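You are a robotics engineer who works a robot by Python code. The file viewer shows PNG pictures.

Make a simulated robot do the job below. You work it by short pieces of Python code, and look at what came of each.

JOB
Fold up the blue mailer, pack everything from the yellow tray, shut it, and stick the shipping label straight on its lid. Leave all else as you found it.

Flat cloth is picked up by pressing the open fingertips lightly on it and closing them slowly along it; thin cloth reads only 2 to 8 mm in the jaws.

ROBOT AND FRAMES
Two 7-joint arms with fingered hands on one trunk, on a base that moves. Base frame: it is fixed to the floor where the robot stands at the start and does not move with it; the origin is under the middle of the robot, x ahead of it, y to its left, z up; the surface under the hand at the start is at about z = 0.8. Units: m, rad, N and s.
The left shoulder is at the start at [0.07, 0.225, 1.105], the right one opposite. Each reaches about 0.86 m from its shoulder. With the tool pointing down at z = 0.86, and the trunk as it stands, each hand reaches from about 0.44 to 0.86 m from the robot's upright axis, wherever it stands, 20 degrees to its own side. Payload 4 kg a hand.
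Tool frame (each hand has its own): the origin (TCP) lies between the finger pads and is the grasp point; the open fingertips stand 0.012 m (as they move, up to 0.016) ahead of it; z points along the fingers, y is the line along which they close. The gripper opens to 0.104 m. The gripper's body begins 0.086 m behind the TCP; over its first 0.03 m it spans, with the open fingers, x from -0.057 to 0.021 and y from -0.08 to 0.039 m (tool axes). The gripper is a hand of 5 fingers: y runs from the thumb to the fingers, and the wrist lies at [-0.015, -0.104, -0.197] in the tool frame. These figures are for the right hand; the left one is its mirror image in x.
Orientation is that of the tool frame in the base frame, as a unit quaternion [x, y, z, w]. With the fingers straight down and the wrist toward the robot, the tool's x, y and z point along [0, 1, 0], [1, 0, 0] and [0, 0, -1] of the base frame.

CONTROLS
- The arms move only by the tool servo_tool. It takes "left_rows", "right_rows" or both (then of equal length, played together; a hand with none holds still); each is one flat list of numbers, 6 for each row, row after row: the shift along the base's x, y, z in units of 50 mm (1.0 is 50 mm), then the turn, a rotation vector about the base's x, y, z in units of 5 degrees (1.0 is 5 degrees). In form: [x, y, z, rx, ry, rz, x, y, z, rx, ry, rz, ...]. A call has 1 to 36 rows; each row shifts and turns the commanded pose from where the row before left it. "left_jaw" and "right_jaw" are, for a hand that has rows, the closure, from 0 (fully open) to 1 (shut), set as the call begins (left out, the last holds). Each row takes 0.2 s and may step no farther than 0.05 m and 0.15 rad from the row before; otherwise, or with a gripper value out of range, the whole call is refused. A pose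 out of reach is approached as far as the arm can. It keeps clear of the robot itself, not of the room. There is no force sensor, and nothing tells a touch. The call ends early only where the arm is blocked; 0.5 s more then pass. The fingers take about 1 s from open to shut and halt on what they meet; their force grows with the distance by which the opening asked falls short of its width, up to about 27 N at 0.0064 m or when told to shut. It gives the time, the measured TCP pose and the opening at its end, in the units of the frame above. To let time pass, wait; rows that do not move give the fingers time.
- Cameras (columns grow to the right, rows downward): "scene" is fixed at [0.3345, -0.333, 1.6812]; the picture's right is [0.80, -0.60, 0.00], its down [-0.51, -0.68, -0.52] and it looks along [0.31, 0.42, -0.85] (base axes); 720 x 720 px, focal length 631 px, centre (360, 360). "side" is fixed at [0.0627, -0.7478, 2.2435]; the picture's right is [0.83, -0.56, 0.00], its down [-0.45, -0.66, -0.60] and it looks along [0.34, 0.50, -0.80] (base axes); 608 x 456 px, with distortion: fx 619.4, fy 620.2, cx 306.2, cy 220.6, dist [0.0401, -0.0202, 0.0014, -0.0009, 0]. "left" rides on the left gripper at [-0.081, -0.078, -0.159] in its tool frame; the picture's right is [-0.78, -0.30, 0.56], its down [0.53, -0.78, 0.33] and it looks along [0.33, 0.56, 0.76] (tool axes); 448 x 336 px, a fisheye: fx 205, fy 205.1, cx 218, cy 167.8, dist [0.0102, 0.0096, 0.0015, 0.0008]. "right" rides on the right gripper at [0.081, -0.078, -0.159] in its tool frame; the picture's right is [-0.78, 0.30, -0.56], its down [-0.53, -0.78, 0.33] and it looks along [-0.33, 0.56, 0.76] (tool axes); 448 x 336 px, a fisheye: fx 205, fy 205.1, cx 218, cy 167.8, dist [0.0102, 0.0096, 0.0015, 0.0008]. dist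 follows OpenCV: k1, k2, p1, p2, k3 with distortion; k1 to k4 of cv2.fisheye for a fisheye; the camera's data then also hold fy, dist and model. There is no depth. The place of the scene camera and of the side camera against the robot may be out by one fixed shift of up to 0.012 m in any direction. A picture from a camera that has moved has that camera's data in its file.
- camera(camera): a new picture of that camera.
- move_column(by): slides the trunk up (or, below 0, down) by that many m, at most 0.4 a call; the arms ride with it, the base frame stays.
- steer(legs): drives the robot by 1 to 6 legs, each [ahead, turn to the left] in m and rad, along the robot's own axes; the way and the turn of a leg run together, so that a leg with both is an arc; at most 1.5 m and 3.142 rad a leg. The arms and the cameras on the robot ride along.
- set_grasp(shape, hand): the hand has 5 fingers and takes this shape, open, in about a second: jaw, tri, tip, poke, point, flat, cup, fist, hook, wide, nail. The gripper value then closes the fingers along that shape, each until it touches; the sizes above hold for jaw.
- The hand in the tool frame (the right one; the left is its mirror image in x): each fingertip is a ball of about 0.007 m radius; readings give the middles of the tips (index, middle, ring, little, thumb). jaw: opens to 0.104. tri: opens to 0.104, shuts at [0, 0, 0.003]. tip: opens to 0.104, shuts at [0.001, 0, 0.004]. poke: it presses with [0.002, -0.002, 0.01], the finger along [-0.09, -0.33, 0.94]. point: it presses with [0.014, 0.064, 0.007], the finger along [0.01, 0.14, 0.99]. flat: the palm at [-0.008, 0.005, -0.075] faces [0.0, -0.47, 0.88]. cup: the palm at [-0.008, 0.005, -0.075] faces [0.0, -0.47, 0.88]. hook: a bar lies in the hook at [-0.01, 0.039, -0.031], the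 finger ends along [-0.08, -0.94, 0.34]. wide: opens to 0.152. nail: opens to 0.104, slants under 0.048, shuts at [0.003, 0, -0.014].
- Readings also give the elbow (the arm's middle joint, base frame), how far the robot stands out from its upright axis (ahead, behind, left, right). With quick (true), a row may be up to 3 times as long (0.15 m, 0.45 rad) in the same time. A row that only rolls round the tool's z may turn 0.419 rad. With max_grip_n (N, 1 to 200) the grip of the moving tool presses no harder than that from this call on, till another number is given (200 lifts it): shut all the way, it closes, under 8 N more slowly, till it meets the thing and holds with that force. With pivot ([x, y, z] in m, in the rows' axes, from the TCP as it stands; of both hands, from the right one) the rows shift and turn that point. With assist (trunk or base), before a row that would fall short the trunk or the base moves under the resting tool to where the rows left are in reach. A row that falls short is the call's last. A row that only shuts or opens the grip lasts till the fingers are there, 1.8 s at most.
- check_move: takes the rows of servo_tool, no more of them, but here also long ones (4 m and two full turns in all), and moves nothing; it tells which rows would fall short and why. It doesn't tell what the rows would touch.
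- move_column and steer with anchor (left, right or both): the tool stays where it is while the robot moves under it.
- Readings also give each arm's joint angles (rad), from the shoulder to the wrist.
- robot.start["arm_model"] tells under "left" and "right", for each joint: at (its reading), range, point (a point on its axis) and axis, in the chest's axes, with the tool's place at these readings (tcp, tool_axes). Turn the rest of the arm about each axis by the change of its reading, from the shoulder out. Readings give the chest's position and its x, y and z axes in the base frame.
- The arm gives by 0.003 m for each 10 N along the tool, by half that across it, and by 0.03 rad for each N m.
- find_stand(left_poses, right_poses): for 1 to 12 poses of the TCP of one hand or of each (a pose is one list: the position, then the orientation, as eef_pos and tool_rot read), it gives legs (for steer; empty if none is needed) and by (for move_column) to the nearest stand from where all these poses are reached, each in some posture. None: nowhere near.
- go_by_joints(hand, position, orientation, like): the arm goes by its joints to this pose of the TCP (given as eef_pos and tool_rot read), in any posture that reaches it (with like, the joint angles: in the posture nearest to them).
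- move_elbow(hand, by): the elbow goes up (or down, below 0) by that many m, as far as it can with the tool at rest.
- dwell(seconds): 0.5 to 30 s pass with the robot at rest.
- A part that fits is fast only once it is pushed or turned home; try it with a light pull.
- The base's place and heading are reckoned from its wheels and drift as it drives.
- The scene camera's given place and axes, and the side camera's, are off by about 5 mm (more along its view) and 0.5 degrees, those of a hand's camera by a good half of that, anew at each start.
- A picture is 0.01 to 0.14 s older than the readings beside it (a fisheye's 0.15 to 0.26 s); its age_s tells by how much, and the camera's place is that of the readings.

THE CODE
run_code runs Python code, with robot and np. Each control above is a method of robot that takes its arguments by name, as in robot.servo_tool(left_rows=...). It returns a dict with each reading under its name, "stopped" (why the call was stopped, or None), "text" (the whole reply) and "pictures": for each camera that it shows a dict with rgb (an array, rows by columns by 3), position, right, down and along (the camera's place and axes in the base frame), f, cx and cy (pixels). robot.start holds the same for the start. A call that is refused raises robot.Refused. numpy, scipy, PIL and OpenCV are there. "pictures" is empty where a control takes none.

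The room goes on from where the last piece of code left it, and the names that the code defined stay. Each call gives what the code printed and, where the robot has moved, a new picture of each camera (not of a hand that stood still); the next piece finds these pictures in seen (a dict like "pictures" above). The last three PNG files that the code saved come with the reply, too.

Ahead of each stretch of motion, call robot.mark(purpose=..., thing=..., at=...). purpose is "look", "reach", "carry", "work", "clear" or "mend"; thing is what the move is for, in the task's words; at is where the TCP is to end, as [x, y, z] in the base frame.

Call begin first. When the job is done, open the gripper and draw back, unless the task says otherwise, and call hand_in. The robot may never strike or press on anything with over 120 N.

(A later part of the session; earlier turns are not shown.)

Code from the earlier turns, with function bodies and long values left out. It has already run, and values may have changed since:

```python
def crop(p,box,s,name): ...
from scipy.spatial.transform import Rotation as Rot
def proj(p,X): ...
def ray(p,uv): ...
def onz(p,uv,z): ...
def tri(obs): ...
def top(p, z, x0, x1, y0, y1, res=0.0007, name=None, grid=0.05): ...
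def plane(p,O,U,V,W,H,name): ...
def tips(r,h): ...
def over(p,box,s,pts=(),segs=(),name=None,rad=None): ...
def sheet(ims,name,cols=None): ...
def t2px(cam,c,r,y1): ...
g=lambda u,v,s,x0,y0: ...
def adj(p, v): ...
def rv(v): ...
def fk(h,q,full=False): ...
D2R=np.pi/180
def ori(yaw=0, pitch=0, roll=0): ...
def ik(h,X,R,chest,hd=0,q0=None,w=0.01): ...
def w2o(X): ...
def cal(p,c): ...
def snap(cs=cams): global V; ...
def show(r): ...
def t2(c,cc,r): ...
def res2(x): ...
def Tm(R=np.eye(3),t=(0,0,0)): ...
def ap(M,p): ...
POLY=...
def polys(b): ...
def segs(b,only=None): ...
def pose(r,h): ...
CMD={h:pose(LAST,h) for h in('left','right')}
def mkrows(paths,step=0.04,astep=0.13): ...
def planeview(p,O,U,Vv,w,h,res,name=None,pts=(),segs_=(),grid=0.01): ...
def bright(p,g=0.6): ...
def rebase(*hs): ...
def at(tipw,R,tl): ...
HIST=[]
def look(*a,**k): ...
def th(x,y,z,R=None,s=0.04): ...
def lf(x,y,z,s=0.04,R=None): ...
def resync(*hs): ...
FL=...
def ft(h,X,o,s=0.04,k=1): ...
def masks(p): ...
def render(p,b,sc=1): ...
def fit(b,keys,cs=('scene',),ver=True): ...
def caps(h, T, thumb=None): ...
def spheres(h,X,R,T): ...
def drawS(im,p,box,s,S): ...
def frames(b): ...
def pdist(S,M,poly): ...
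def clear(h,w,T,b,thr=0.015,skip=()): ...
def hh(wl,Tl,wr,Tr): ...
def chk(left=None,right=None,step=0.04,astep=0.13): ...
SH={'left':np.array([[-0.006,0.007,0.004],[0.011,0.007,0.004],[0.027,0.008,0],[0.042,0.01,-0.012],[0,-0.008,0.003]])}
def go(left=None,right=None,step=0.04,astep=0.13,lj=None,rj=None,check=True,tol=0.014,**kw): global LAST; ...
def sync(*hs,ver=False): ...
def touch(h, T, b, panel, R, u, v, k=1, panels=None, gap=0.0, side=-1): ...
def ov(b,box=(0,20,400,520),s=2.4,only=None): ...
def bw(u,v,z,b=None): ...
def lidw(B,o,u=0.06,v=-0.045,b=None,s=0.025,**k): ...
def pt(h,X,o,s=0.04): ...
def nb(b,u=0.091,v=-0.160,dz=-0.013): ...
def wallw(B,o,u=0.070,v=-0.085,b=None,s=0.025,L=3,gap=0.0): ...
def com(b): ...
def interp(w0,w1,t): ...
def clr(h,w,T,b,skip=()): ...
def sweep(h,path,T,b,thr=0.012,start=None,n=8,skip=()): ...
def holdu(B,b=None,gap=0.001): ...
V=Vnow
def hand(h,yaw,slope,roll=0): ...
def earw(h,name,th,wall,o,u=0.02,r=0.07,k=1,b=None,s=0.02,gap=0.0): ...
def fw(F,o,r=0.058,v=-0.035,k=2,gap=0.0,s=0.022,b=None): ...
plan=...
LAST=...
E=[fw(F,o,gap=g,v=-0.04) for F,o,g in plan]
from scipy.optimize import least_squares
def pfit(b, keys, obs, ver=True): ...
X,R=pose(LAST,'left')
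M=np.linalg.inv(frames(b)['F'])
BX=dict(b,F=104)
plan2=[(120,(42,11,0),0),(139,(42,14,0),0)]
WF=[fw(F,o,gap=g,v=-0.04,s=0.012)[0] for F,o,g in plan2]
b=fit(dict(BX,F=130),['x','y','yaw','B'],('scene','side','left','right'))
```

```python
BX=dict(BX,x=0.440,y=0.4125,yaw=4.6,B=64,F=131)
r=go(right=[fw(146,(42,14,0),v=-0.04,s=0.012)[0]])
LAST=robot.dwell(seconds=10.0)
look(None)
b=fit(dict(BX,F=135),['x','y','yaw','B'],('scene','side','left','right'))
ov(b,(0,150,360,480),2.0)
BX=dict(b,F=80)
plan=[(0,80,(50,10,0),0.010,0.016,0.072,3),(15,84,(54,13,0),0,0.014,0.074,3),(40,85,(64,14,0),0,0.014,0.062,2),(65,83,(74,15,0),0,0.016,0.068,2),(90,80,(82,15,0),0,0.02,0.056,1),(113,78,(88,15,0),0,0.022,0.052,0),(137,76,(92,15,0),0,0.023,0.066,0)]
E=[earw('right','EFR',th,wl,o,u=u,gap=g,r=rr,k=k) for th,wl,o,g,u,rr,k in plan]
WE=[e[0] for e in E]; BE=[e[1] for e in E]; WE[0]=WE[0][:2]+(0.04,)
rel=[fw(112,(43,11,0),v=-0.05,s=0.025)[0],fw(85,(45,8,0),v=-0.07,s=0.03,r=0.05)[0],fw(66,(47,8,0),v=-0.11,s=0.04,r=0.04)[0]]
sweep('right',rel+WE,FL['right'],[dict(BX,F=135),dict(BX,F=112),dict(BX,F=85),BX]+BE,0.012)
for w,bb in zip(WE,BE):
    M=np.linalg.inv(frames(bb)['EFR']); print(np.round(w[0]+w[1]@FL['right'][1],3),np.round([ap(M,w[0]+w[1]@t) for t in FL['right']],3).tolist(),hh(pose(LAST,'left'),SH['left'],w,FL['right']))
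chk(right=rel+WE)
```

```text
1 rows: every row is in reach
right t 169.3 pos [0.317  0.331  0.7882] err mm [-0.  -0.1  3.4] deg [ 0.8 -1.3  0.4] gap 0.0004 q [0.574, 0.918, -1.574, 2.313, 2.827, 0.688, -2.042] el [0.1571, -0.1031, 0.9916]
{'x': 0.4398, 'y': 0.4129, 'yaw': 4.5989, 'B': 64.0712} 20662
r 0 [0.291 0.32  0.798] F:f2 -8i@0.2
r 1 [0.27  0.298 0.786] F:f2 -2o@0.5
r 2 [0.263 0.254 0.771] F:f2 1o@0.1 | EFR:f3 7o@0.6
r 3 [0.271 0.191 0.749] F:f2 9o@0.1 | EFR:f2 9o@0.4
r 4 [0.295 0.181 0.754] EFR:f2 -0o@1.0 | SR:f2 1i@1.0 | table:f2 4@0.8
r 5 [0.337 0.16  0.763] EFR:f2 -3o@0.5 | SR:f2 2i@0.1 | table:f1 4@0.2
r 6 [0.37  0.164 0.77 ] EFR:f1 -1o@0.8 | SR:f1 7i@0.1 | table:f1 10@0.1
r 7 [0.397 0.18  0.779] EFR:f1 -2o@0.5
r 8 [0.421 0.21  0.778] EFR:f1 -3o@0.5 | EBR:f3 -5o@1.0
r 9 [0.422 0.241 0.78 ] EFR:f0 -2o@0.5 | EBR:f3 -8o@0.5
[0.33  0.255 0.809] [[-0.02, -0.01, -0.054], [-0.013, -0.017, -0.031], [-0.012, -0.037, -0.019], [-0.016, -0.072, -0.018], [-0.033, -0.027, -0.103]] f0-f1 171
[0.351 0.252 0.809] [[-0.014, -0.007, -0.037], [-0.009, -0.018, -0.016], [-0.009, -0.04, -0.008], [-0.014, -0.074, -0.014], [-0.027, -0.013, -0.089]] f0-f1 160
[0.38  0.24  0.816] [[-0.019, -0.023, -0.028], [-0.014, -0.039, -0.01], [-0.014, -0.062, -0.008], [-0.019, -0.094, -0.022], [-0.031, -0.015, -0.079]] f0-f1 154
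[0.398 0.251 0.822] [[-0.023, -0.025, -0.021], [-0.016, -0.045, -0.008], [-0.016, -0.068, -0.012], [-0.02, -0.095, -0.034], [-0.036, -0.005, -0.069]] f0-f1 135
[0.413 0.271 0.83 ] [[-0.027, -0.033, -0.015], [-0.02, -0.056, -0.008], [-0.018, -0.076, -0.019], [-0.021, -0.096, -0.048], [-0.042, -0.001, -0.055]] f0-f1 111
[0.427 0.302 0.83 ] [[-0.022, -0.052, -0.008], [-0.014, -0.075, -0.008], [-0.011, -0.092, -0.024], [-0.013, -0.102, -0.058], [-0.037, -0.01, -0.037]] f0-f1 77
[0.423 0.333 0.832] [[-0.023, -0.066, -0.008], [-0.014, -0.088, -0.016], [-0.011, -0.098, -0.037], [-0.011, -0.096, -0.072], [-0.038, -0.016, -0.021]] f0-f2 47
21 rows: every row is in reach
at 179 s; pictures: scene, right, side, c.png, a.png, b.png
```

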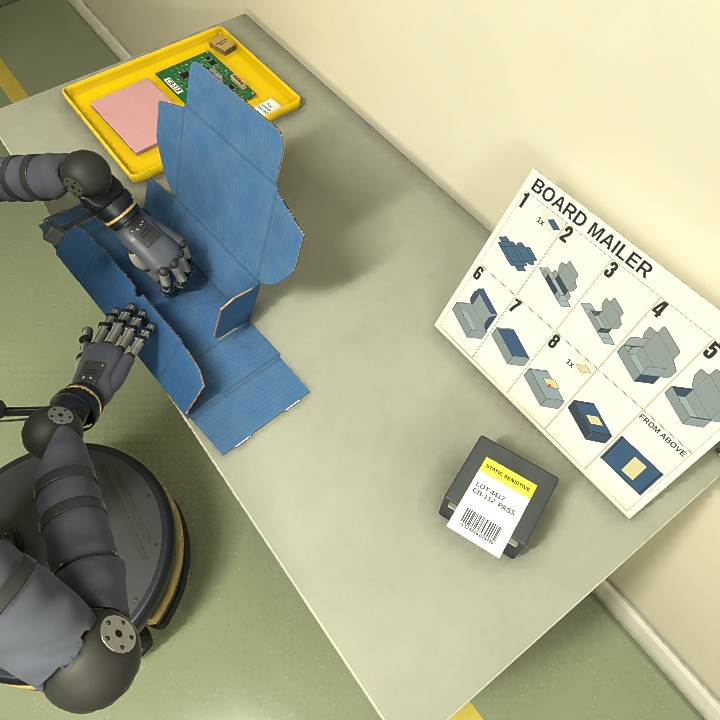

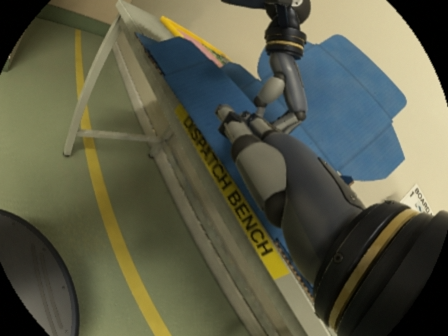

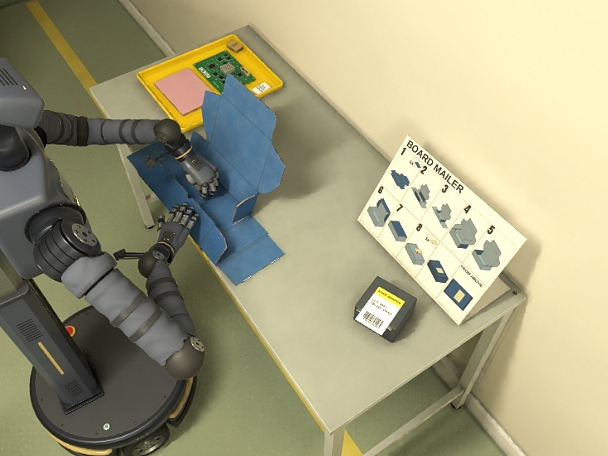

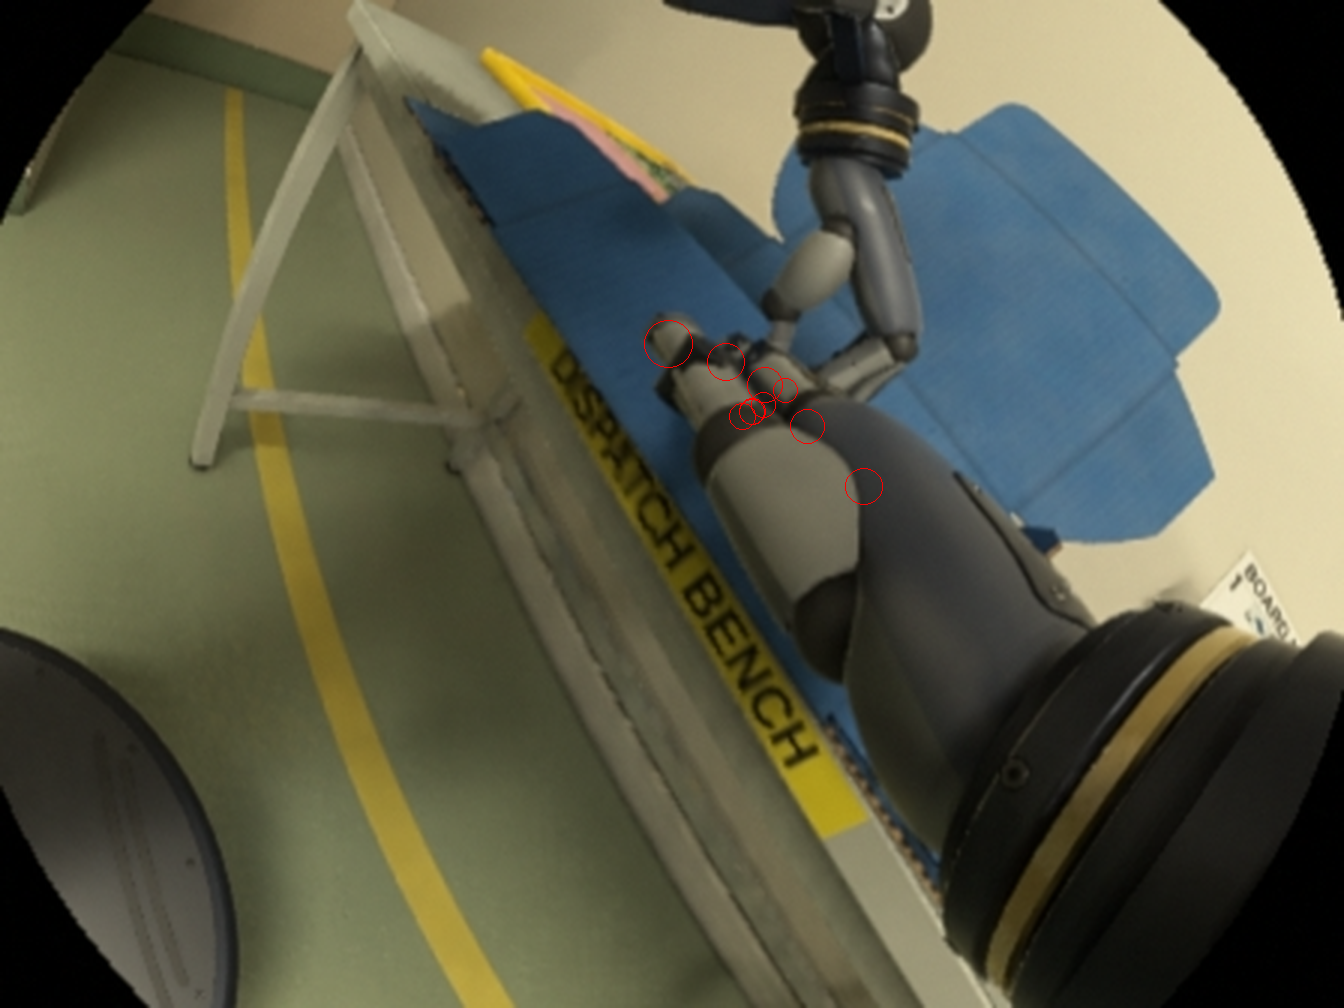

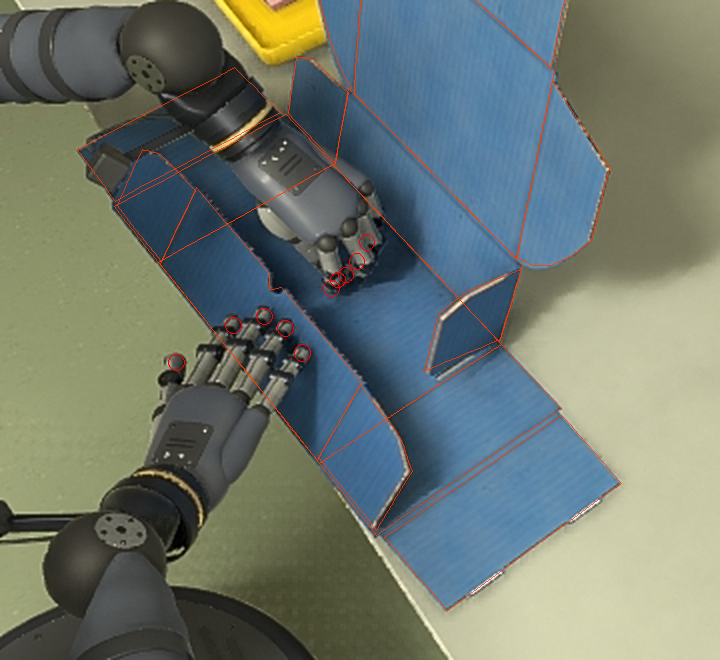

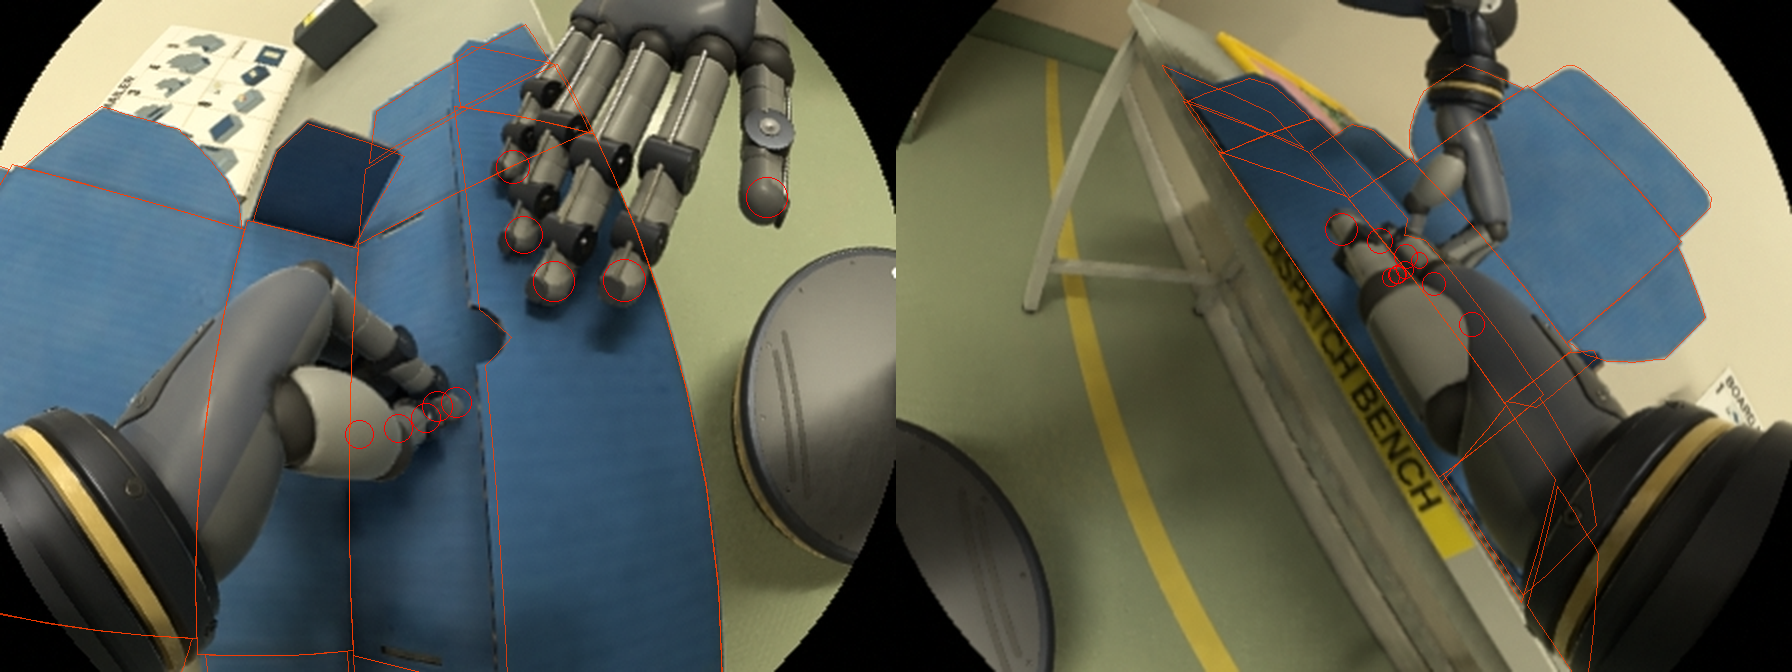

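```python
def contact(h,w,b,name):
    S,N=spheres(h,np.array(w[0]),w[1],FL[h]); d,q=pdist(S,frames(b)[name],POLY[name]); i=d.argmin(); return N[i],np.round(q[i],3)
for th,wl in ((113,78),(137,76)):
    for yaw in (70,78,86):
        for roll in (0,25,45):
            for rr in (0.045,0.058):
                w,bb=earw('right','EFR',th,wl,(yaw,15,roll),u=0.023 if roll<30 else 0.03,r=rr,k=0 if roll==0 else 1)
                c=clr('right',w,FL['right'],bb)
                print(th,yaw,roll,rr,contact('right',w,bb,'EFR'),'EBR %.0f %s'%(c['EBR'][0]*1e3,c['EBR'][1]),'F %.0f'%(c['F'][0]*1e3),'tab %.0f'%(c['table'][0]*1e3))
```

```text
113 70 0 0.045 ('f0', array([-0.023, -0.045, -0.008])) EBR 18 f2 F 12 tab 23
113 70 0 0.058 ('f0', array([-0.023, -0.058, -0.008])) EBR 8 f2 F 14 tab 25
113 70 25 0.045 ('f0', array([-0.04 , -0.028, -0.008])) EBR 42 f2 F 16 tab 17
113 70 25 0.058 ('f0', array([-0.04 , -0.041, -0.008])) EBR 30 f2 F 12 tab 19
113 70 45 0.045 ('f0', array([-0.052, -0.034, -0.008])) EBR 48 f2 F 15 tab 11
113 70 45 0.058 ('f0', array([-0.052, -0.047, -0.008])) EBR 36 f2 F 17 tab 14
113 78 0 0.045 ('f0', array([-0.023, -0.045, -0.008])) EBR 9 f3 F 19 tab 23
113 78 0 0.058 ('f0', array([-0.023, -0.058, -0.008])) EBR 4 f3 F 21 tab 25
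113 78 25 0.045 ('f0', array([-0.04 , -0.027, -0.008])) EBR 39 f3 F 19 tab 17
113 78 25 0.058 ('f0', array([-0.04 , -0.04 , -0.008])) EBR 27 f3 F 18 tab 19
113 78 45 0.045 ('f0', array([-0.052, -0.033, -0.008])) EBR 47 f2 F 20 tab 11
113 78 45 0.058 ('f0', array([-0.052, -0.046, -0.008])) EBR 35 f2 F 22 tab 14
113 86 0 0.045 ('f0', array([-0.023, -0.045, -0.008])) EBR 0 f3 F 26 tab 23
113 86 0 0.058 ('f0', array([-0.023, -0.058, -0.008])) EBR -4 f3 F 29 tab 25
113 86 25 0.045 ('f0', array([-0.04 , -0.027, -0.008])) EBR 31 f3 F 19 tab 16
113 86 25 0.058 ('f0', array([-0.04 , -0.04 , -0.008])) EBR 20 f3 F 24 tab 19
113 86 45 0.045 ('f0', array([-0.051, -0.033, -0.008])) EBR 43 f3 F 24 tab 11
113 86 45 0.058 ('f0', array([-0.051, -0.046, -0.008])) EBR 31 f3 F 28 tab 14
137 70 0 0.045 ('th', array([-0.041,  0.005, -0.009])) EBR 11 f3 F -0 tab 24
137 70 0 0.058 ('th', array([-0.041, -0.008, -0.01 ])) EBR -2 f3 F 3 tab 26
137 70 25 0.045 ('f0', array([-0.04 , -0.033, -0.008])) EBR 41 f3 F 2 tab 18
137 70 25 0.058 ('th', array([-0.07 , -0.002, -0.01 ])) EBR 26 f3 F -0 tab 21
137 70 45 0.045 ('f0', array([-0.052, -0.037, -0.008])) EBR 54 f3 F 0 tab 12
137 70 45 0.058 ('f0', array([-0.052, -0.05 , -0.008])) EBR 44 f3 F 5 tab 14
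137 78 0 0.045 ('f0', array([-0.023, -0.045, -0.008])) EBR 6 f3 F 0 tab 22
137 78 0 0.058 ('th', array([-0.04 , -0.007, -0.01 ])) EBR -0 f3 F 2 tab 25
137 78 25 0.045 ('f0', array([-0.04 , -0.031, -0.008])) EBR 34 f3 F 8 tab 18
137 78 25 0.058 ('f0', array([-0.04 , -0.044, -0.008])) EBR 23 f3 F 1 tab 20
137 78 45 0.045 ('f0', array([-0.052, -0.036, -0.008])) EBR 48 f3 F 6 tab 12
137 78 45 0.058 ('f0', array([-0.052, -0.049, -0.008])) EBR 38 f3 F 8 tab 14
137 86 0 0.045 ('f0', array([-0.023, -0.045, -0.008])) EBR 3 f3 F 7 tab 22
137 86 0 0.058 ('f0', array([-0.023, -0.058, -0.008])) EBR -0 f3 F 8 tab 24
137 86 25 0.045 ('f0', array([-0.04 , -0.029, -0.008])) EBR 29 f3 F 13 tab 17
137 86 25 0.058 ('f0', array([-0.04 , -0.042, -0.008])) EBR 19 f3 F 7 tab 19
137 86 45 0.045 ('f0', array([-0.052, -0.034, -0.008])) EBR 43 f3 F 12 tab 11
137 86 45 0.058 ('f0', array([-0.052, -0.047, -0.008])) EBR 32 f3 F 13 tab 13
at 179 s; pictures: none, as the robot has not moved
```

```python
w0,_=earw('right','EFR',0,80,(58,12,0),u=0.019,r=0.071,k=3,gap=0.010,s=0.04)
print(contact('right',w0,BX,'EFR'),np.round(w0[0]+w0[1]@FL['right'][1],3))
sweep('right',rel[1:]+[w0],FL['right'],[dict(BX,F=112),dict(BX,F=85),BX,BX],0.012,start=rel[0])
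robot.mark(purpose="reach",thing="front right ear of the blue mailer",at=[float(x) for x in w0[0]])
r=go(right=rel+[w0])
look(None)
b=fit(dict(BX,F=80),['x','y','yaw','B','F'],('scene','side','left','right'))
ov(b,(0,150,360,480),2.8)
```

```text
('f3', array([-0.019, -0.071, -0.018])) [0.322 0.253 0.81 ]
r 0 [0.27  0.298 0.786] F:f2 -2o@0.5
r 1 [0.263 0.254 0.771] F:f2 1o@0.1 | EFR:f3 7o@0.6
r 2 [0.272 0.179 0.754] F:f2 10o@0.1 | EFR:f3 9o@0.6
8 rows: every row is in reach
right t 182.4 pos [0.2701 0.1784 0.7551] err mm [-1.8 -0.8  1.2] deg [ 0.1 -0.2 -0.4] gap 0.0004 q [0.714, 1.381, -1.791, 2.128, 0.627, 0.199, 0.052] el [0.0846, -0.1695, 1.1121]
{'x': 0.4401, 'y': 0.4135, 'yaw': 4.5359, 'B': 64.1704, 'F': 82.2859} 12680
at 182 s; pictures: scene, right, side, c.png, a.png, b.png
```

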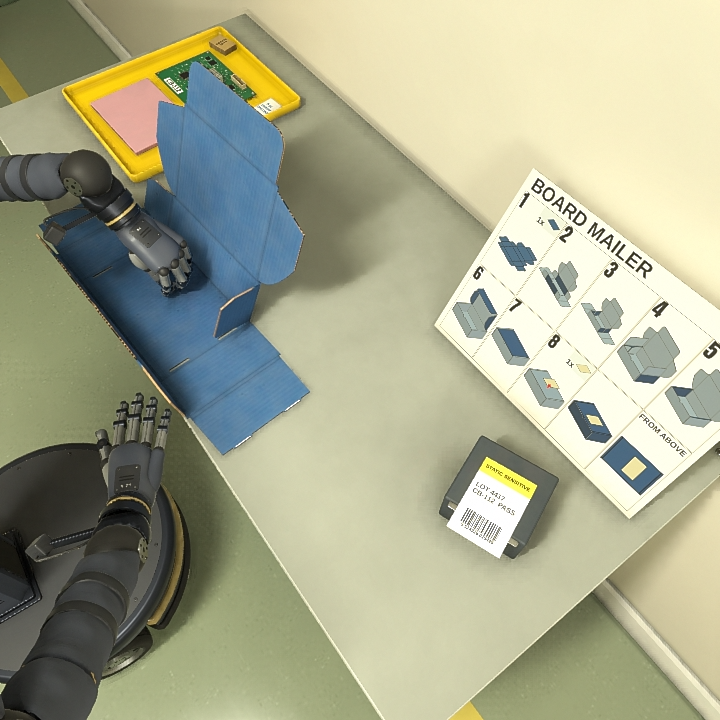

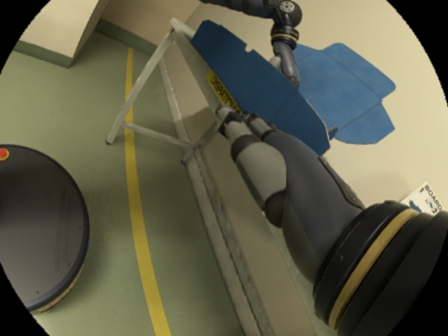

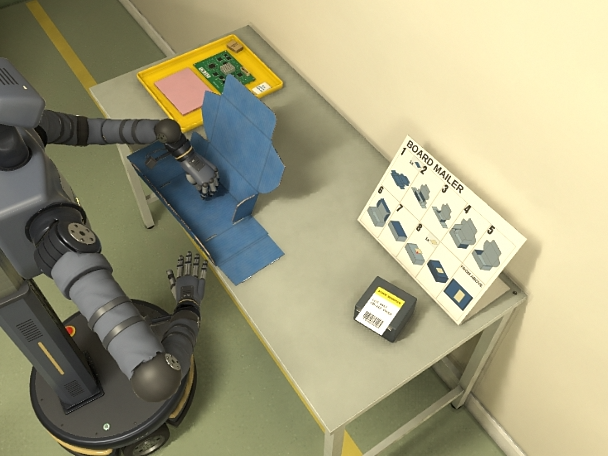

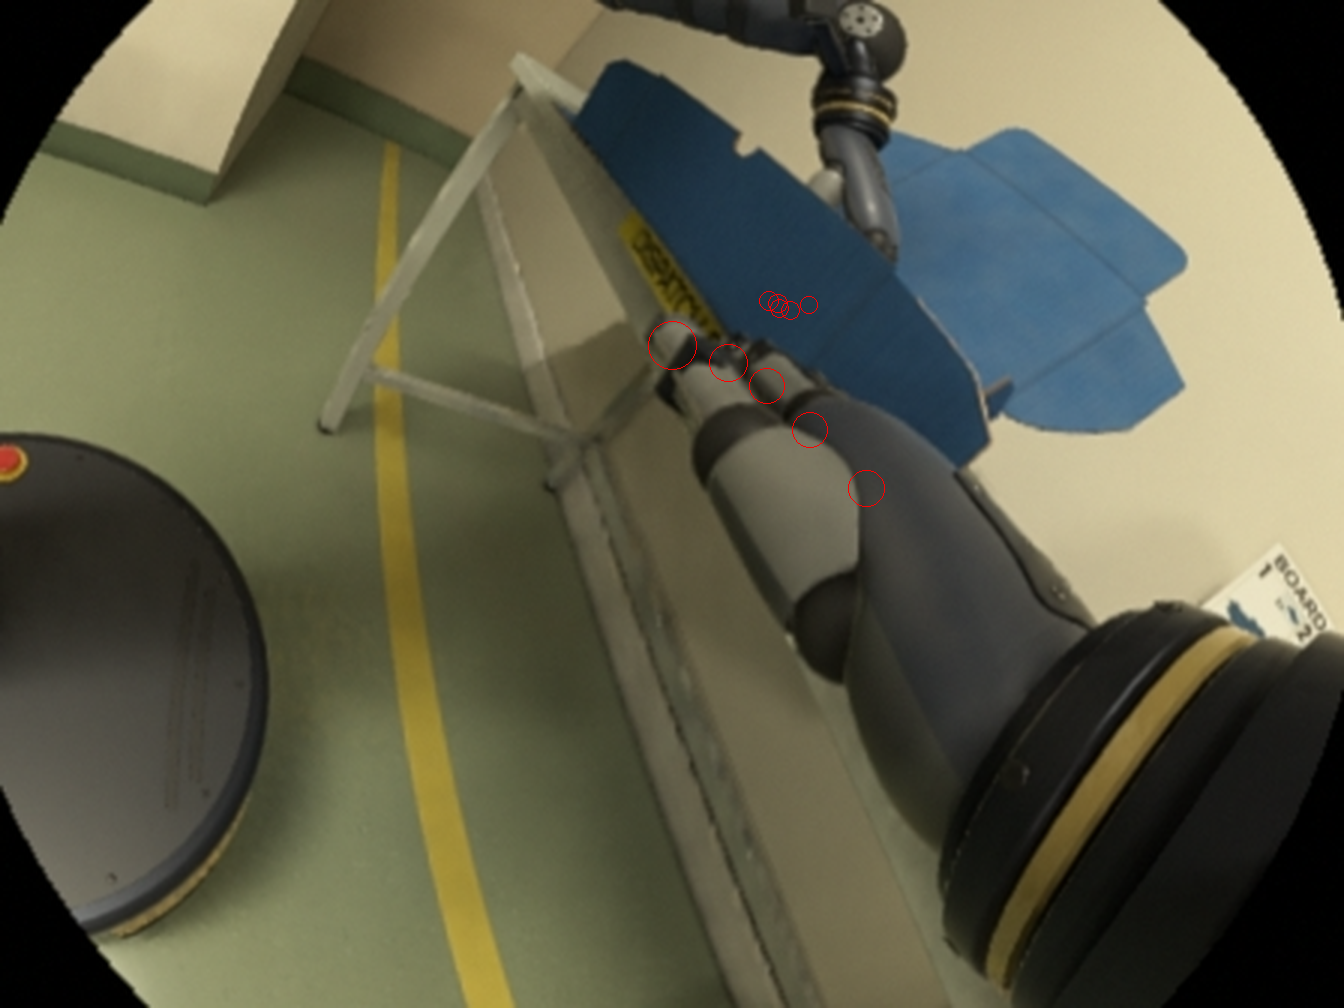

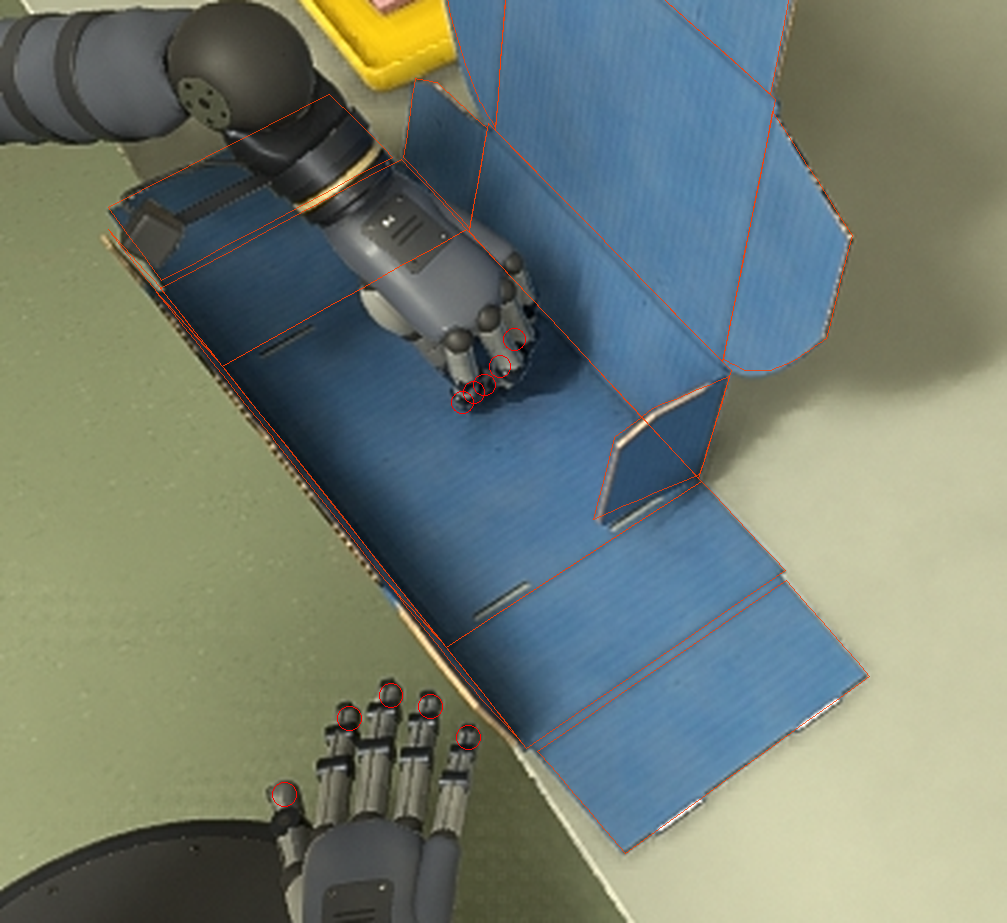

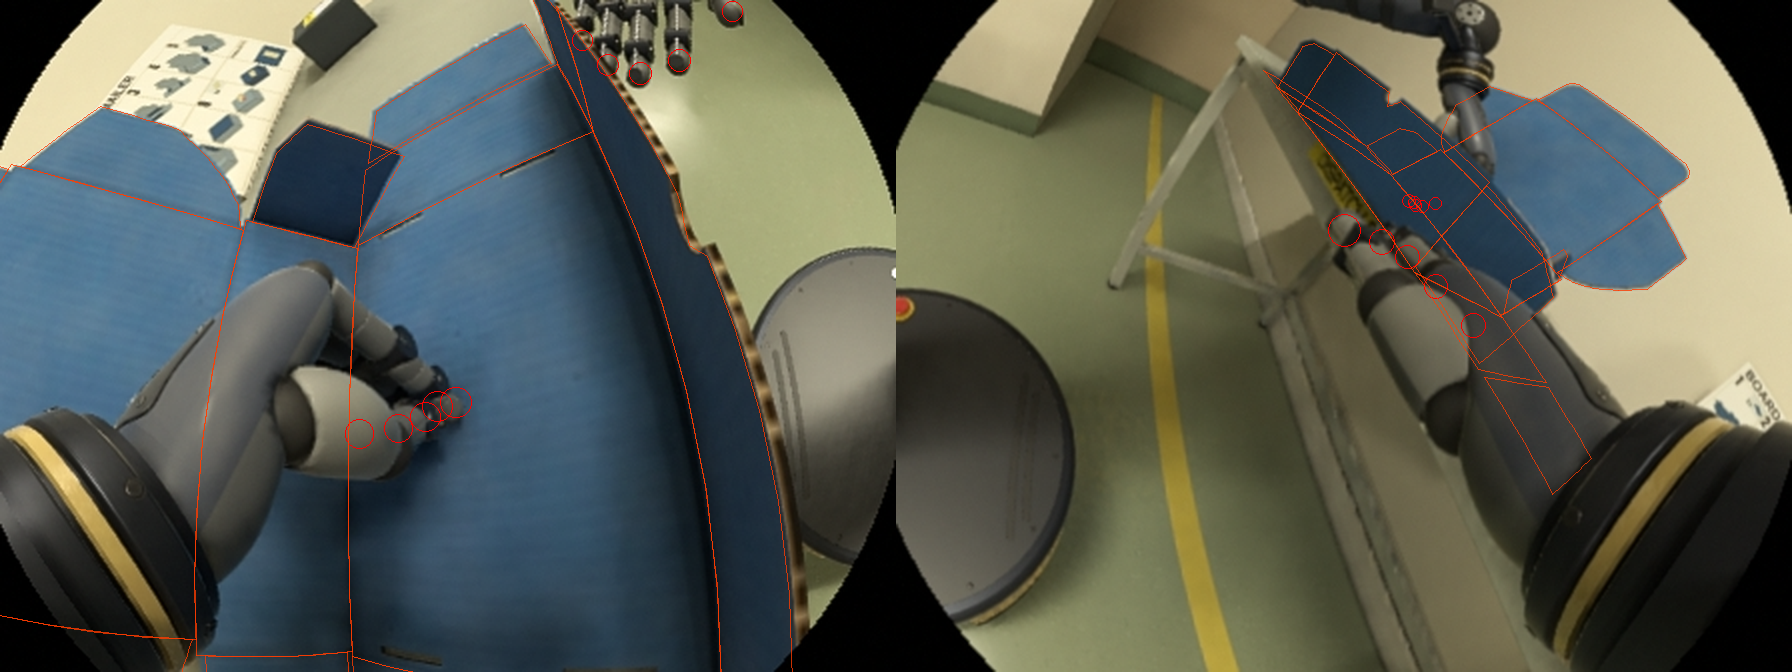

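```python
BX=dict(BX,x=0.440,y=0.413,yaw=4.55,F=82)
plan=[(0,82,(58,10,4),0.002,0.017,0.071,3),(18,85,(60,11,4),0,0.016,0.072,3),(42,85,(66,13,3),0,0.015,0.060,2),(65,84,(72,14,3),0,0.017,0.066,2),(90,81,(78,15,10),0,0.022,0.058,1),(113,79,(82,15,20),0,0.029,0.050,0),(137,77,(85,15,24),0,0.031,0.052,0)]
E=[earw('right','EFR',th,wl,o,u=u,gap=g,r=rr,k=k) for th,wl,o,g,u,rr,k in plan]
WE=[e[0] for e in E]; BE=[e[1] for e in E]
sweep('right',WE,FL['right'],[BX]+BE,0.012)
for w,bb in zip(WE,BE): print(contact('right',w,bb,'EFR'))
robot.mark(purpose="work",thing="front right ear of the blue mailer",at=[float(x) for x in WE[-1][0]])
r=go(right=WE[:4])
look(None)
b=fit(dict(BX,F=84,EFR=62),['x','y','yaw','F','EFR'],('scene','side','left','right'))
ov(b,(60,220,330,480),3.6)
```

```text
r 0 [0.278 0.185 0.756] EFR:f3 1o@1.0 | SR:f3 11i@1.0 | table:f3 11@1.0
r 1 [0.299 0.182 0.758] EFR:f2 -0o@1.0 | SR:f2 6i@0.9 | table:f2 9@0.6
r 2 [0.337 0.163 0.764] EFR:f2 -3o@0.5 | SR:f2 6i@0.1 | table:f2 9@0.1
r 3 [0.362 0.168 0.77 ] EFR:f1 -1o@0.8 | SR:f1 9i@0.1
r 4 [0.381 0.184 0.783] EFR:f1 -2o@0.5
r 5 [0.384 0.21  0.784] EFR:f0 -1o@0.8 | SR:f3 12i@1.0
r 6 [0.372 0.229 0.787] floor:f3 9i@1.0 | F:th 7i@1.0 | EFR:f0 -1o@0.6 | SR:f3 9i@1.0
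('f3', array([-0.017, -0.071, -0.01 ]))
('f2', array([-0.014, -0.037, -0.008]))
('f2', array([-0.015, -0.06 , -0.008]))
('f1', array([-0.018, -0.044, -0.008]))
('f1', array([-0.022, -0.058, -0.008]))
('f0', array([-0.029, -0.05 , -0.008]))
('f0', array([-0.031, -0.052, -0.008]))
8 rows: every row is in reach
right t 184.5 pos [0.3634 0.1666 0.7698] err mm [ 1.4 -1.2 -0.2] deg [ 0.3 -0.1 -0. ] gap 0.0004 q [1.403, 1.14, -2.265, 1.829, -0.044, 0.471, 0.967] el [0.1842, -0.1453, 1.1369]
{'x': 0.44, 'y': 0.4141, 'yaw': 4.8033, 'F': 83.3757, 'EFR': 64.3491} 16445
at 185 s; pictures: scene, right, side, c.png, a.png, b.png
```

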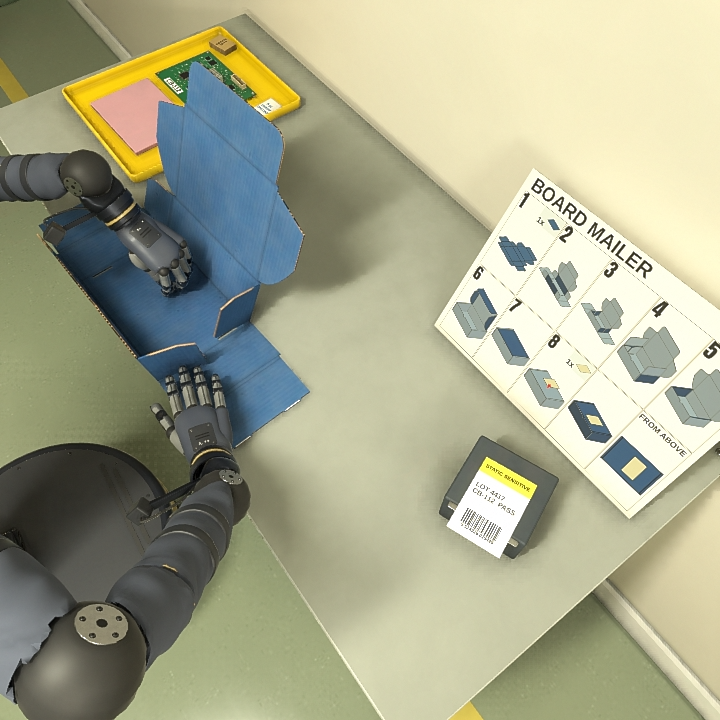

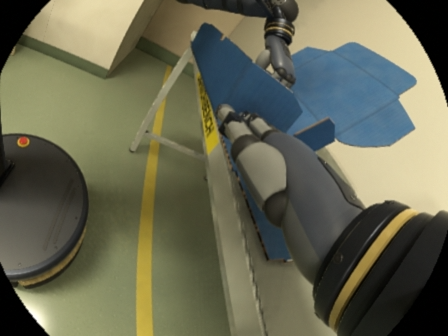

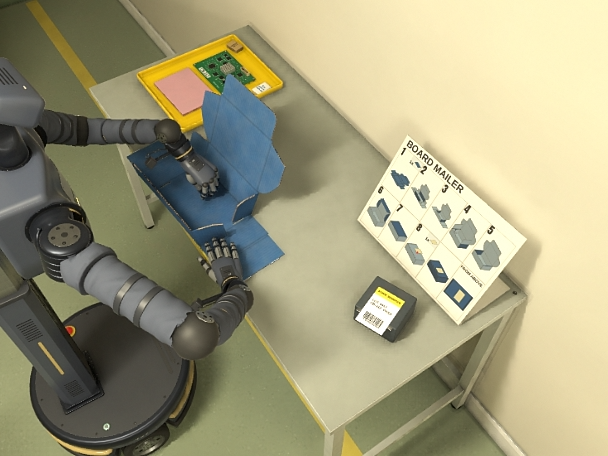

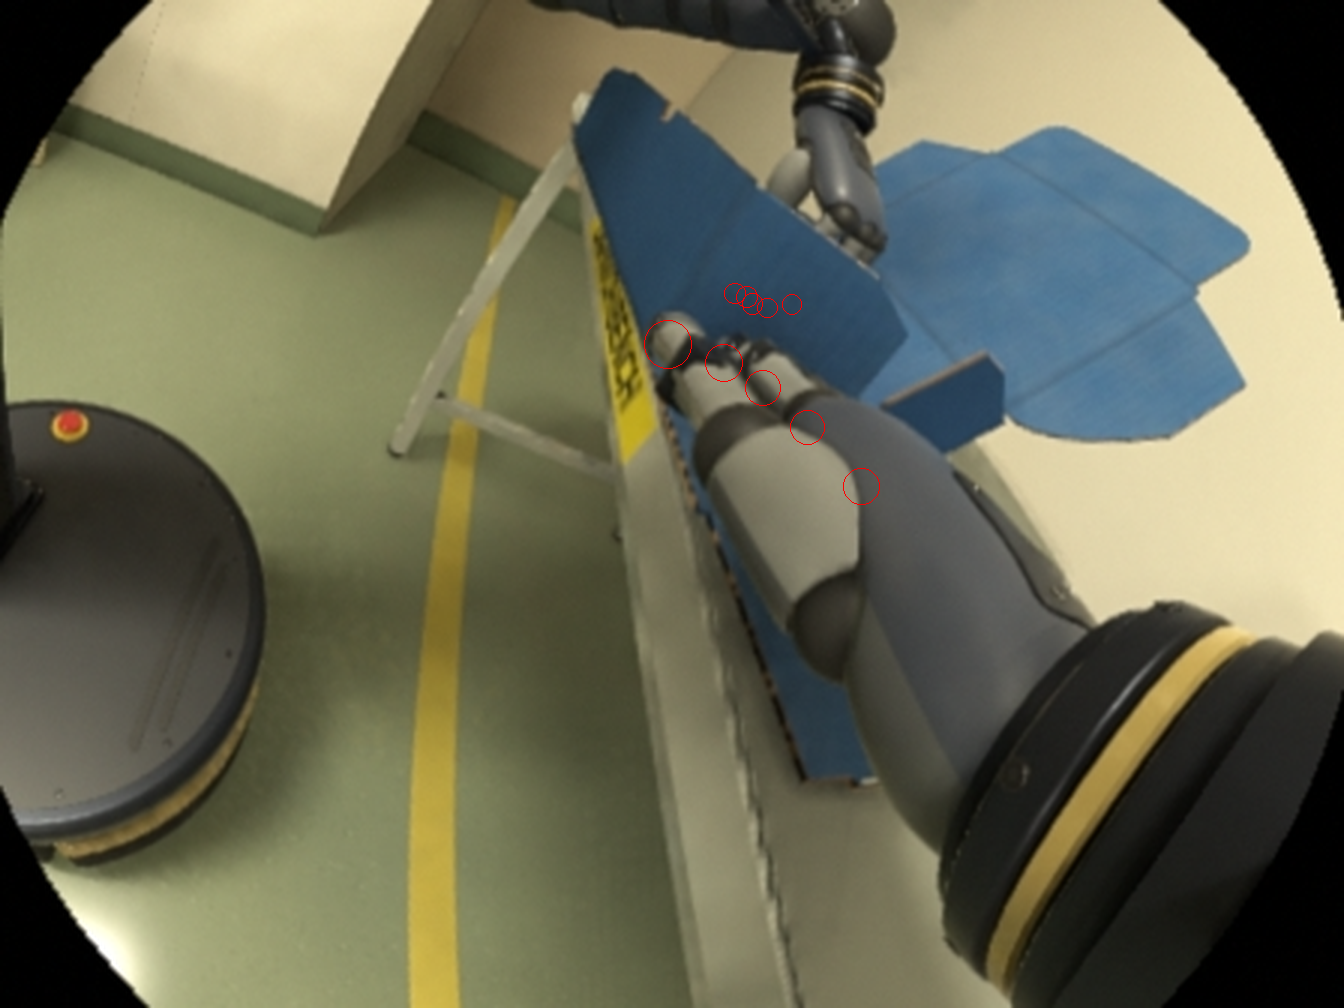

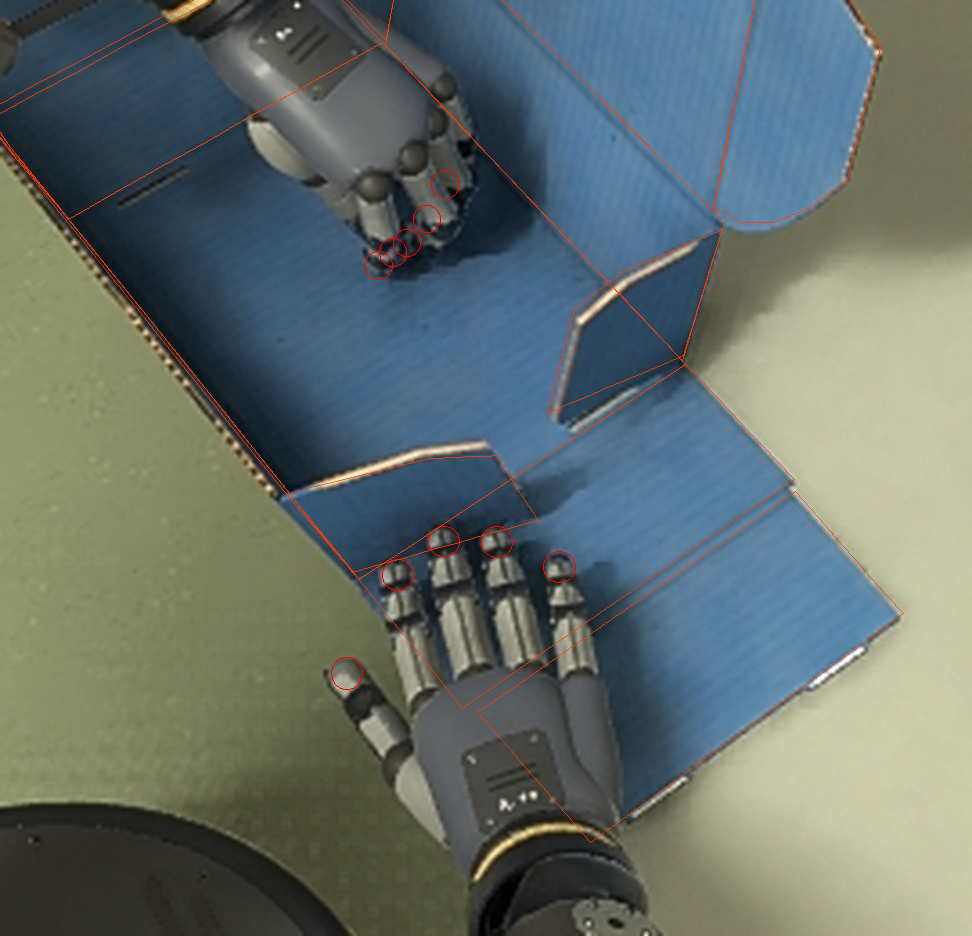

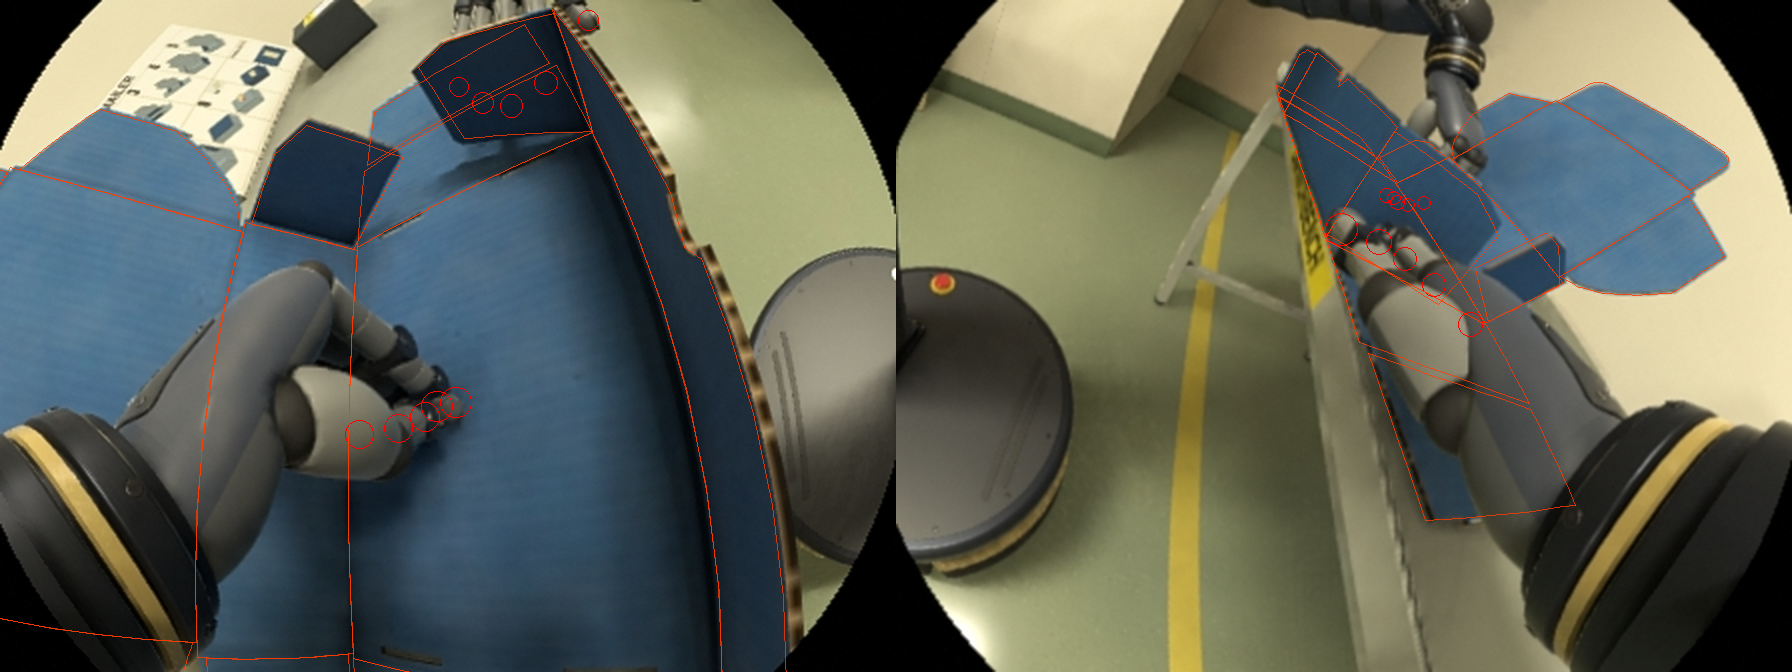

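```python
WE[-1]=earw('right','EFR',134,77,(85,15,24),u=0.031,r=0.052,k=0)[0]
r=go(right=WE[4:])
look(None)
b=fit(dict(BX,F=76,EFR=133),['B','F','EFR','EBR'],('scene','side','left','right'))
ov(b,(60,220,330,480),3.6)
```

```text
6 rows: every row is in reach
right t 186.3 pos [0.3735 0.224  0.7866] err mm [ 0.1 -2.9 -0.6] deg [-0.   0.1 -0.4] gap 0.0004 q [1.428, 0.871, -2.213, 1.642, -0.215, 0.721, 1.525] el [0.2597, -0.1005, 1.1301]
{'B': 64.1389, 'F': 78.9132, 'EFR': 137.0922, 'EBR': 81.2976} 21591
at 186 s; pictures: scene, right, side, c.png, a.png, b.png
```

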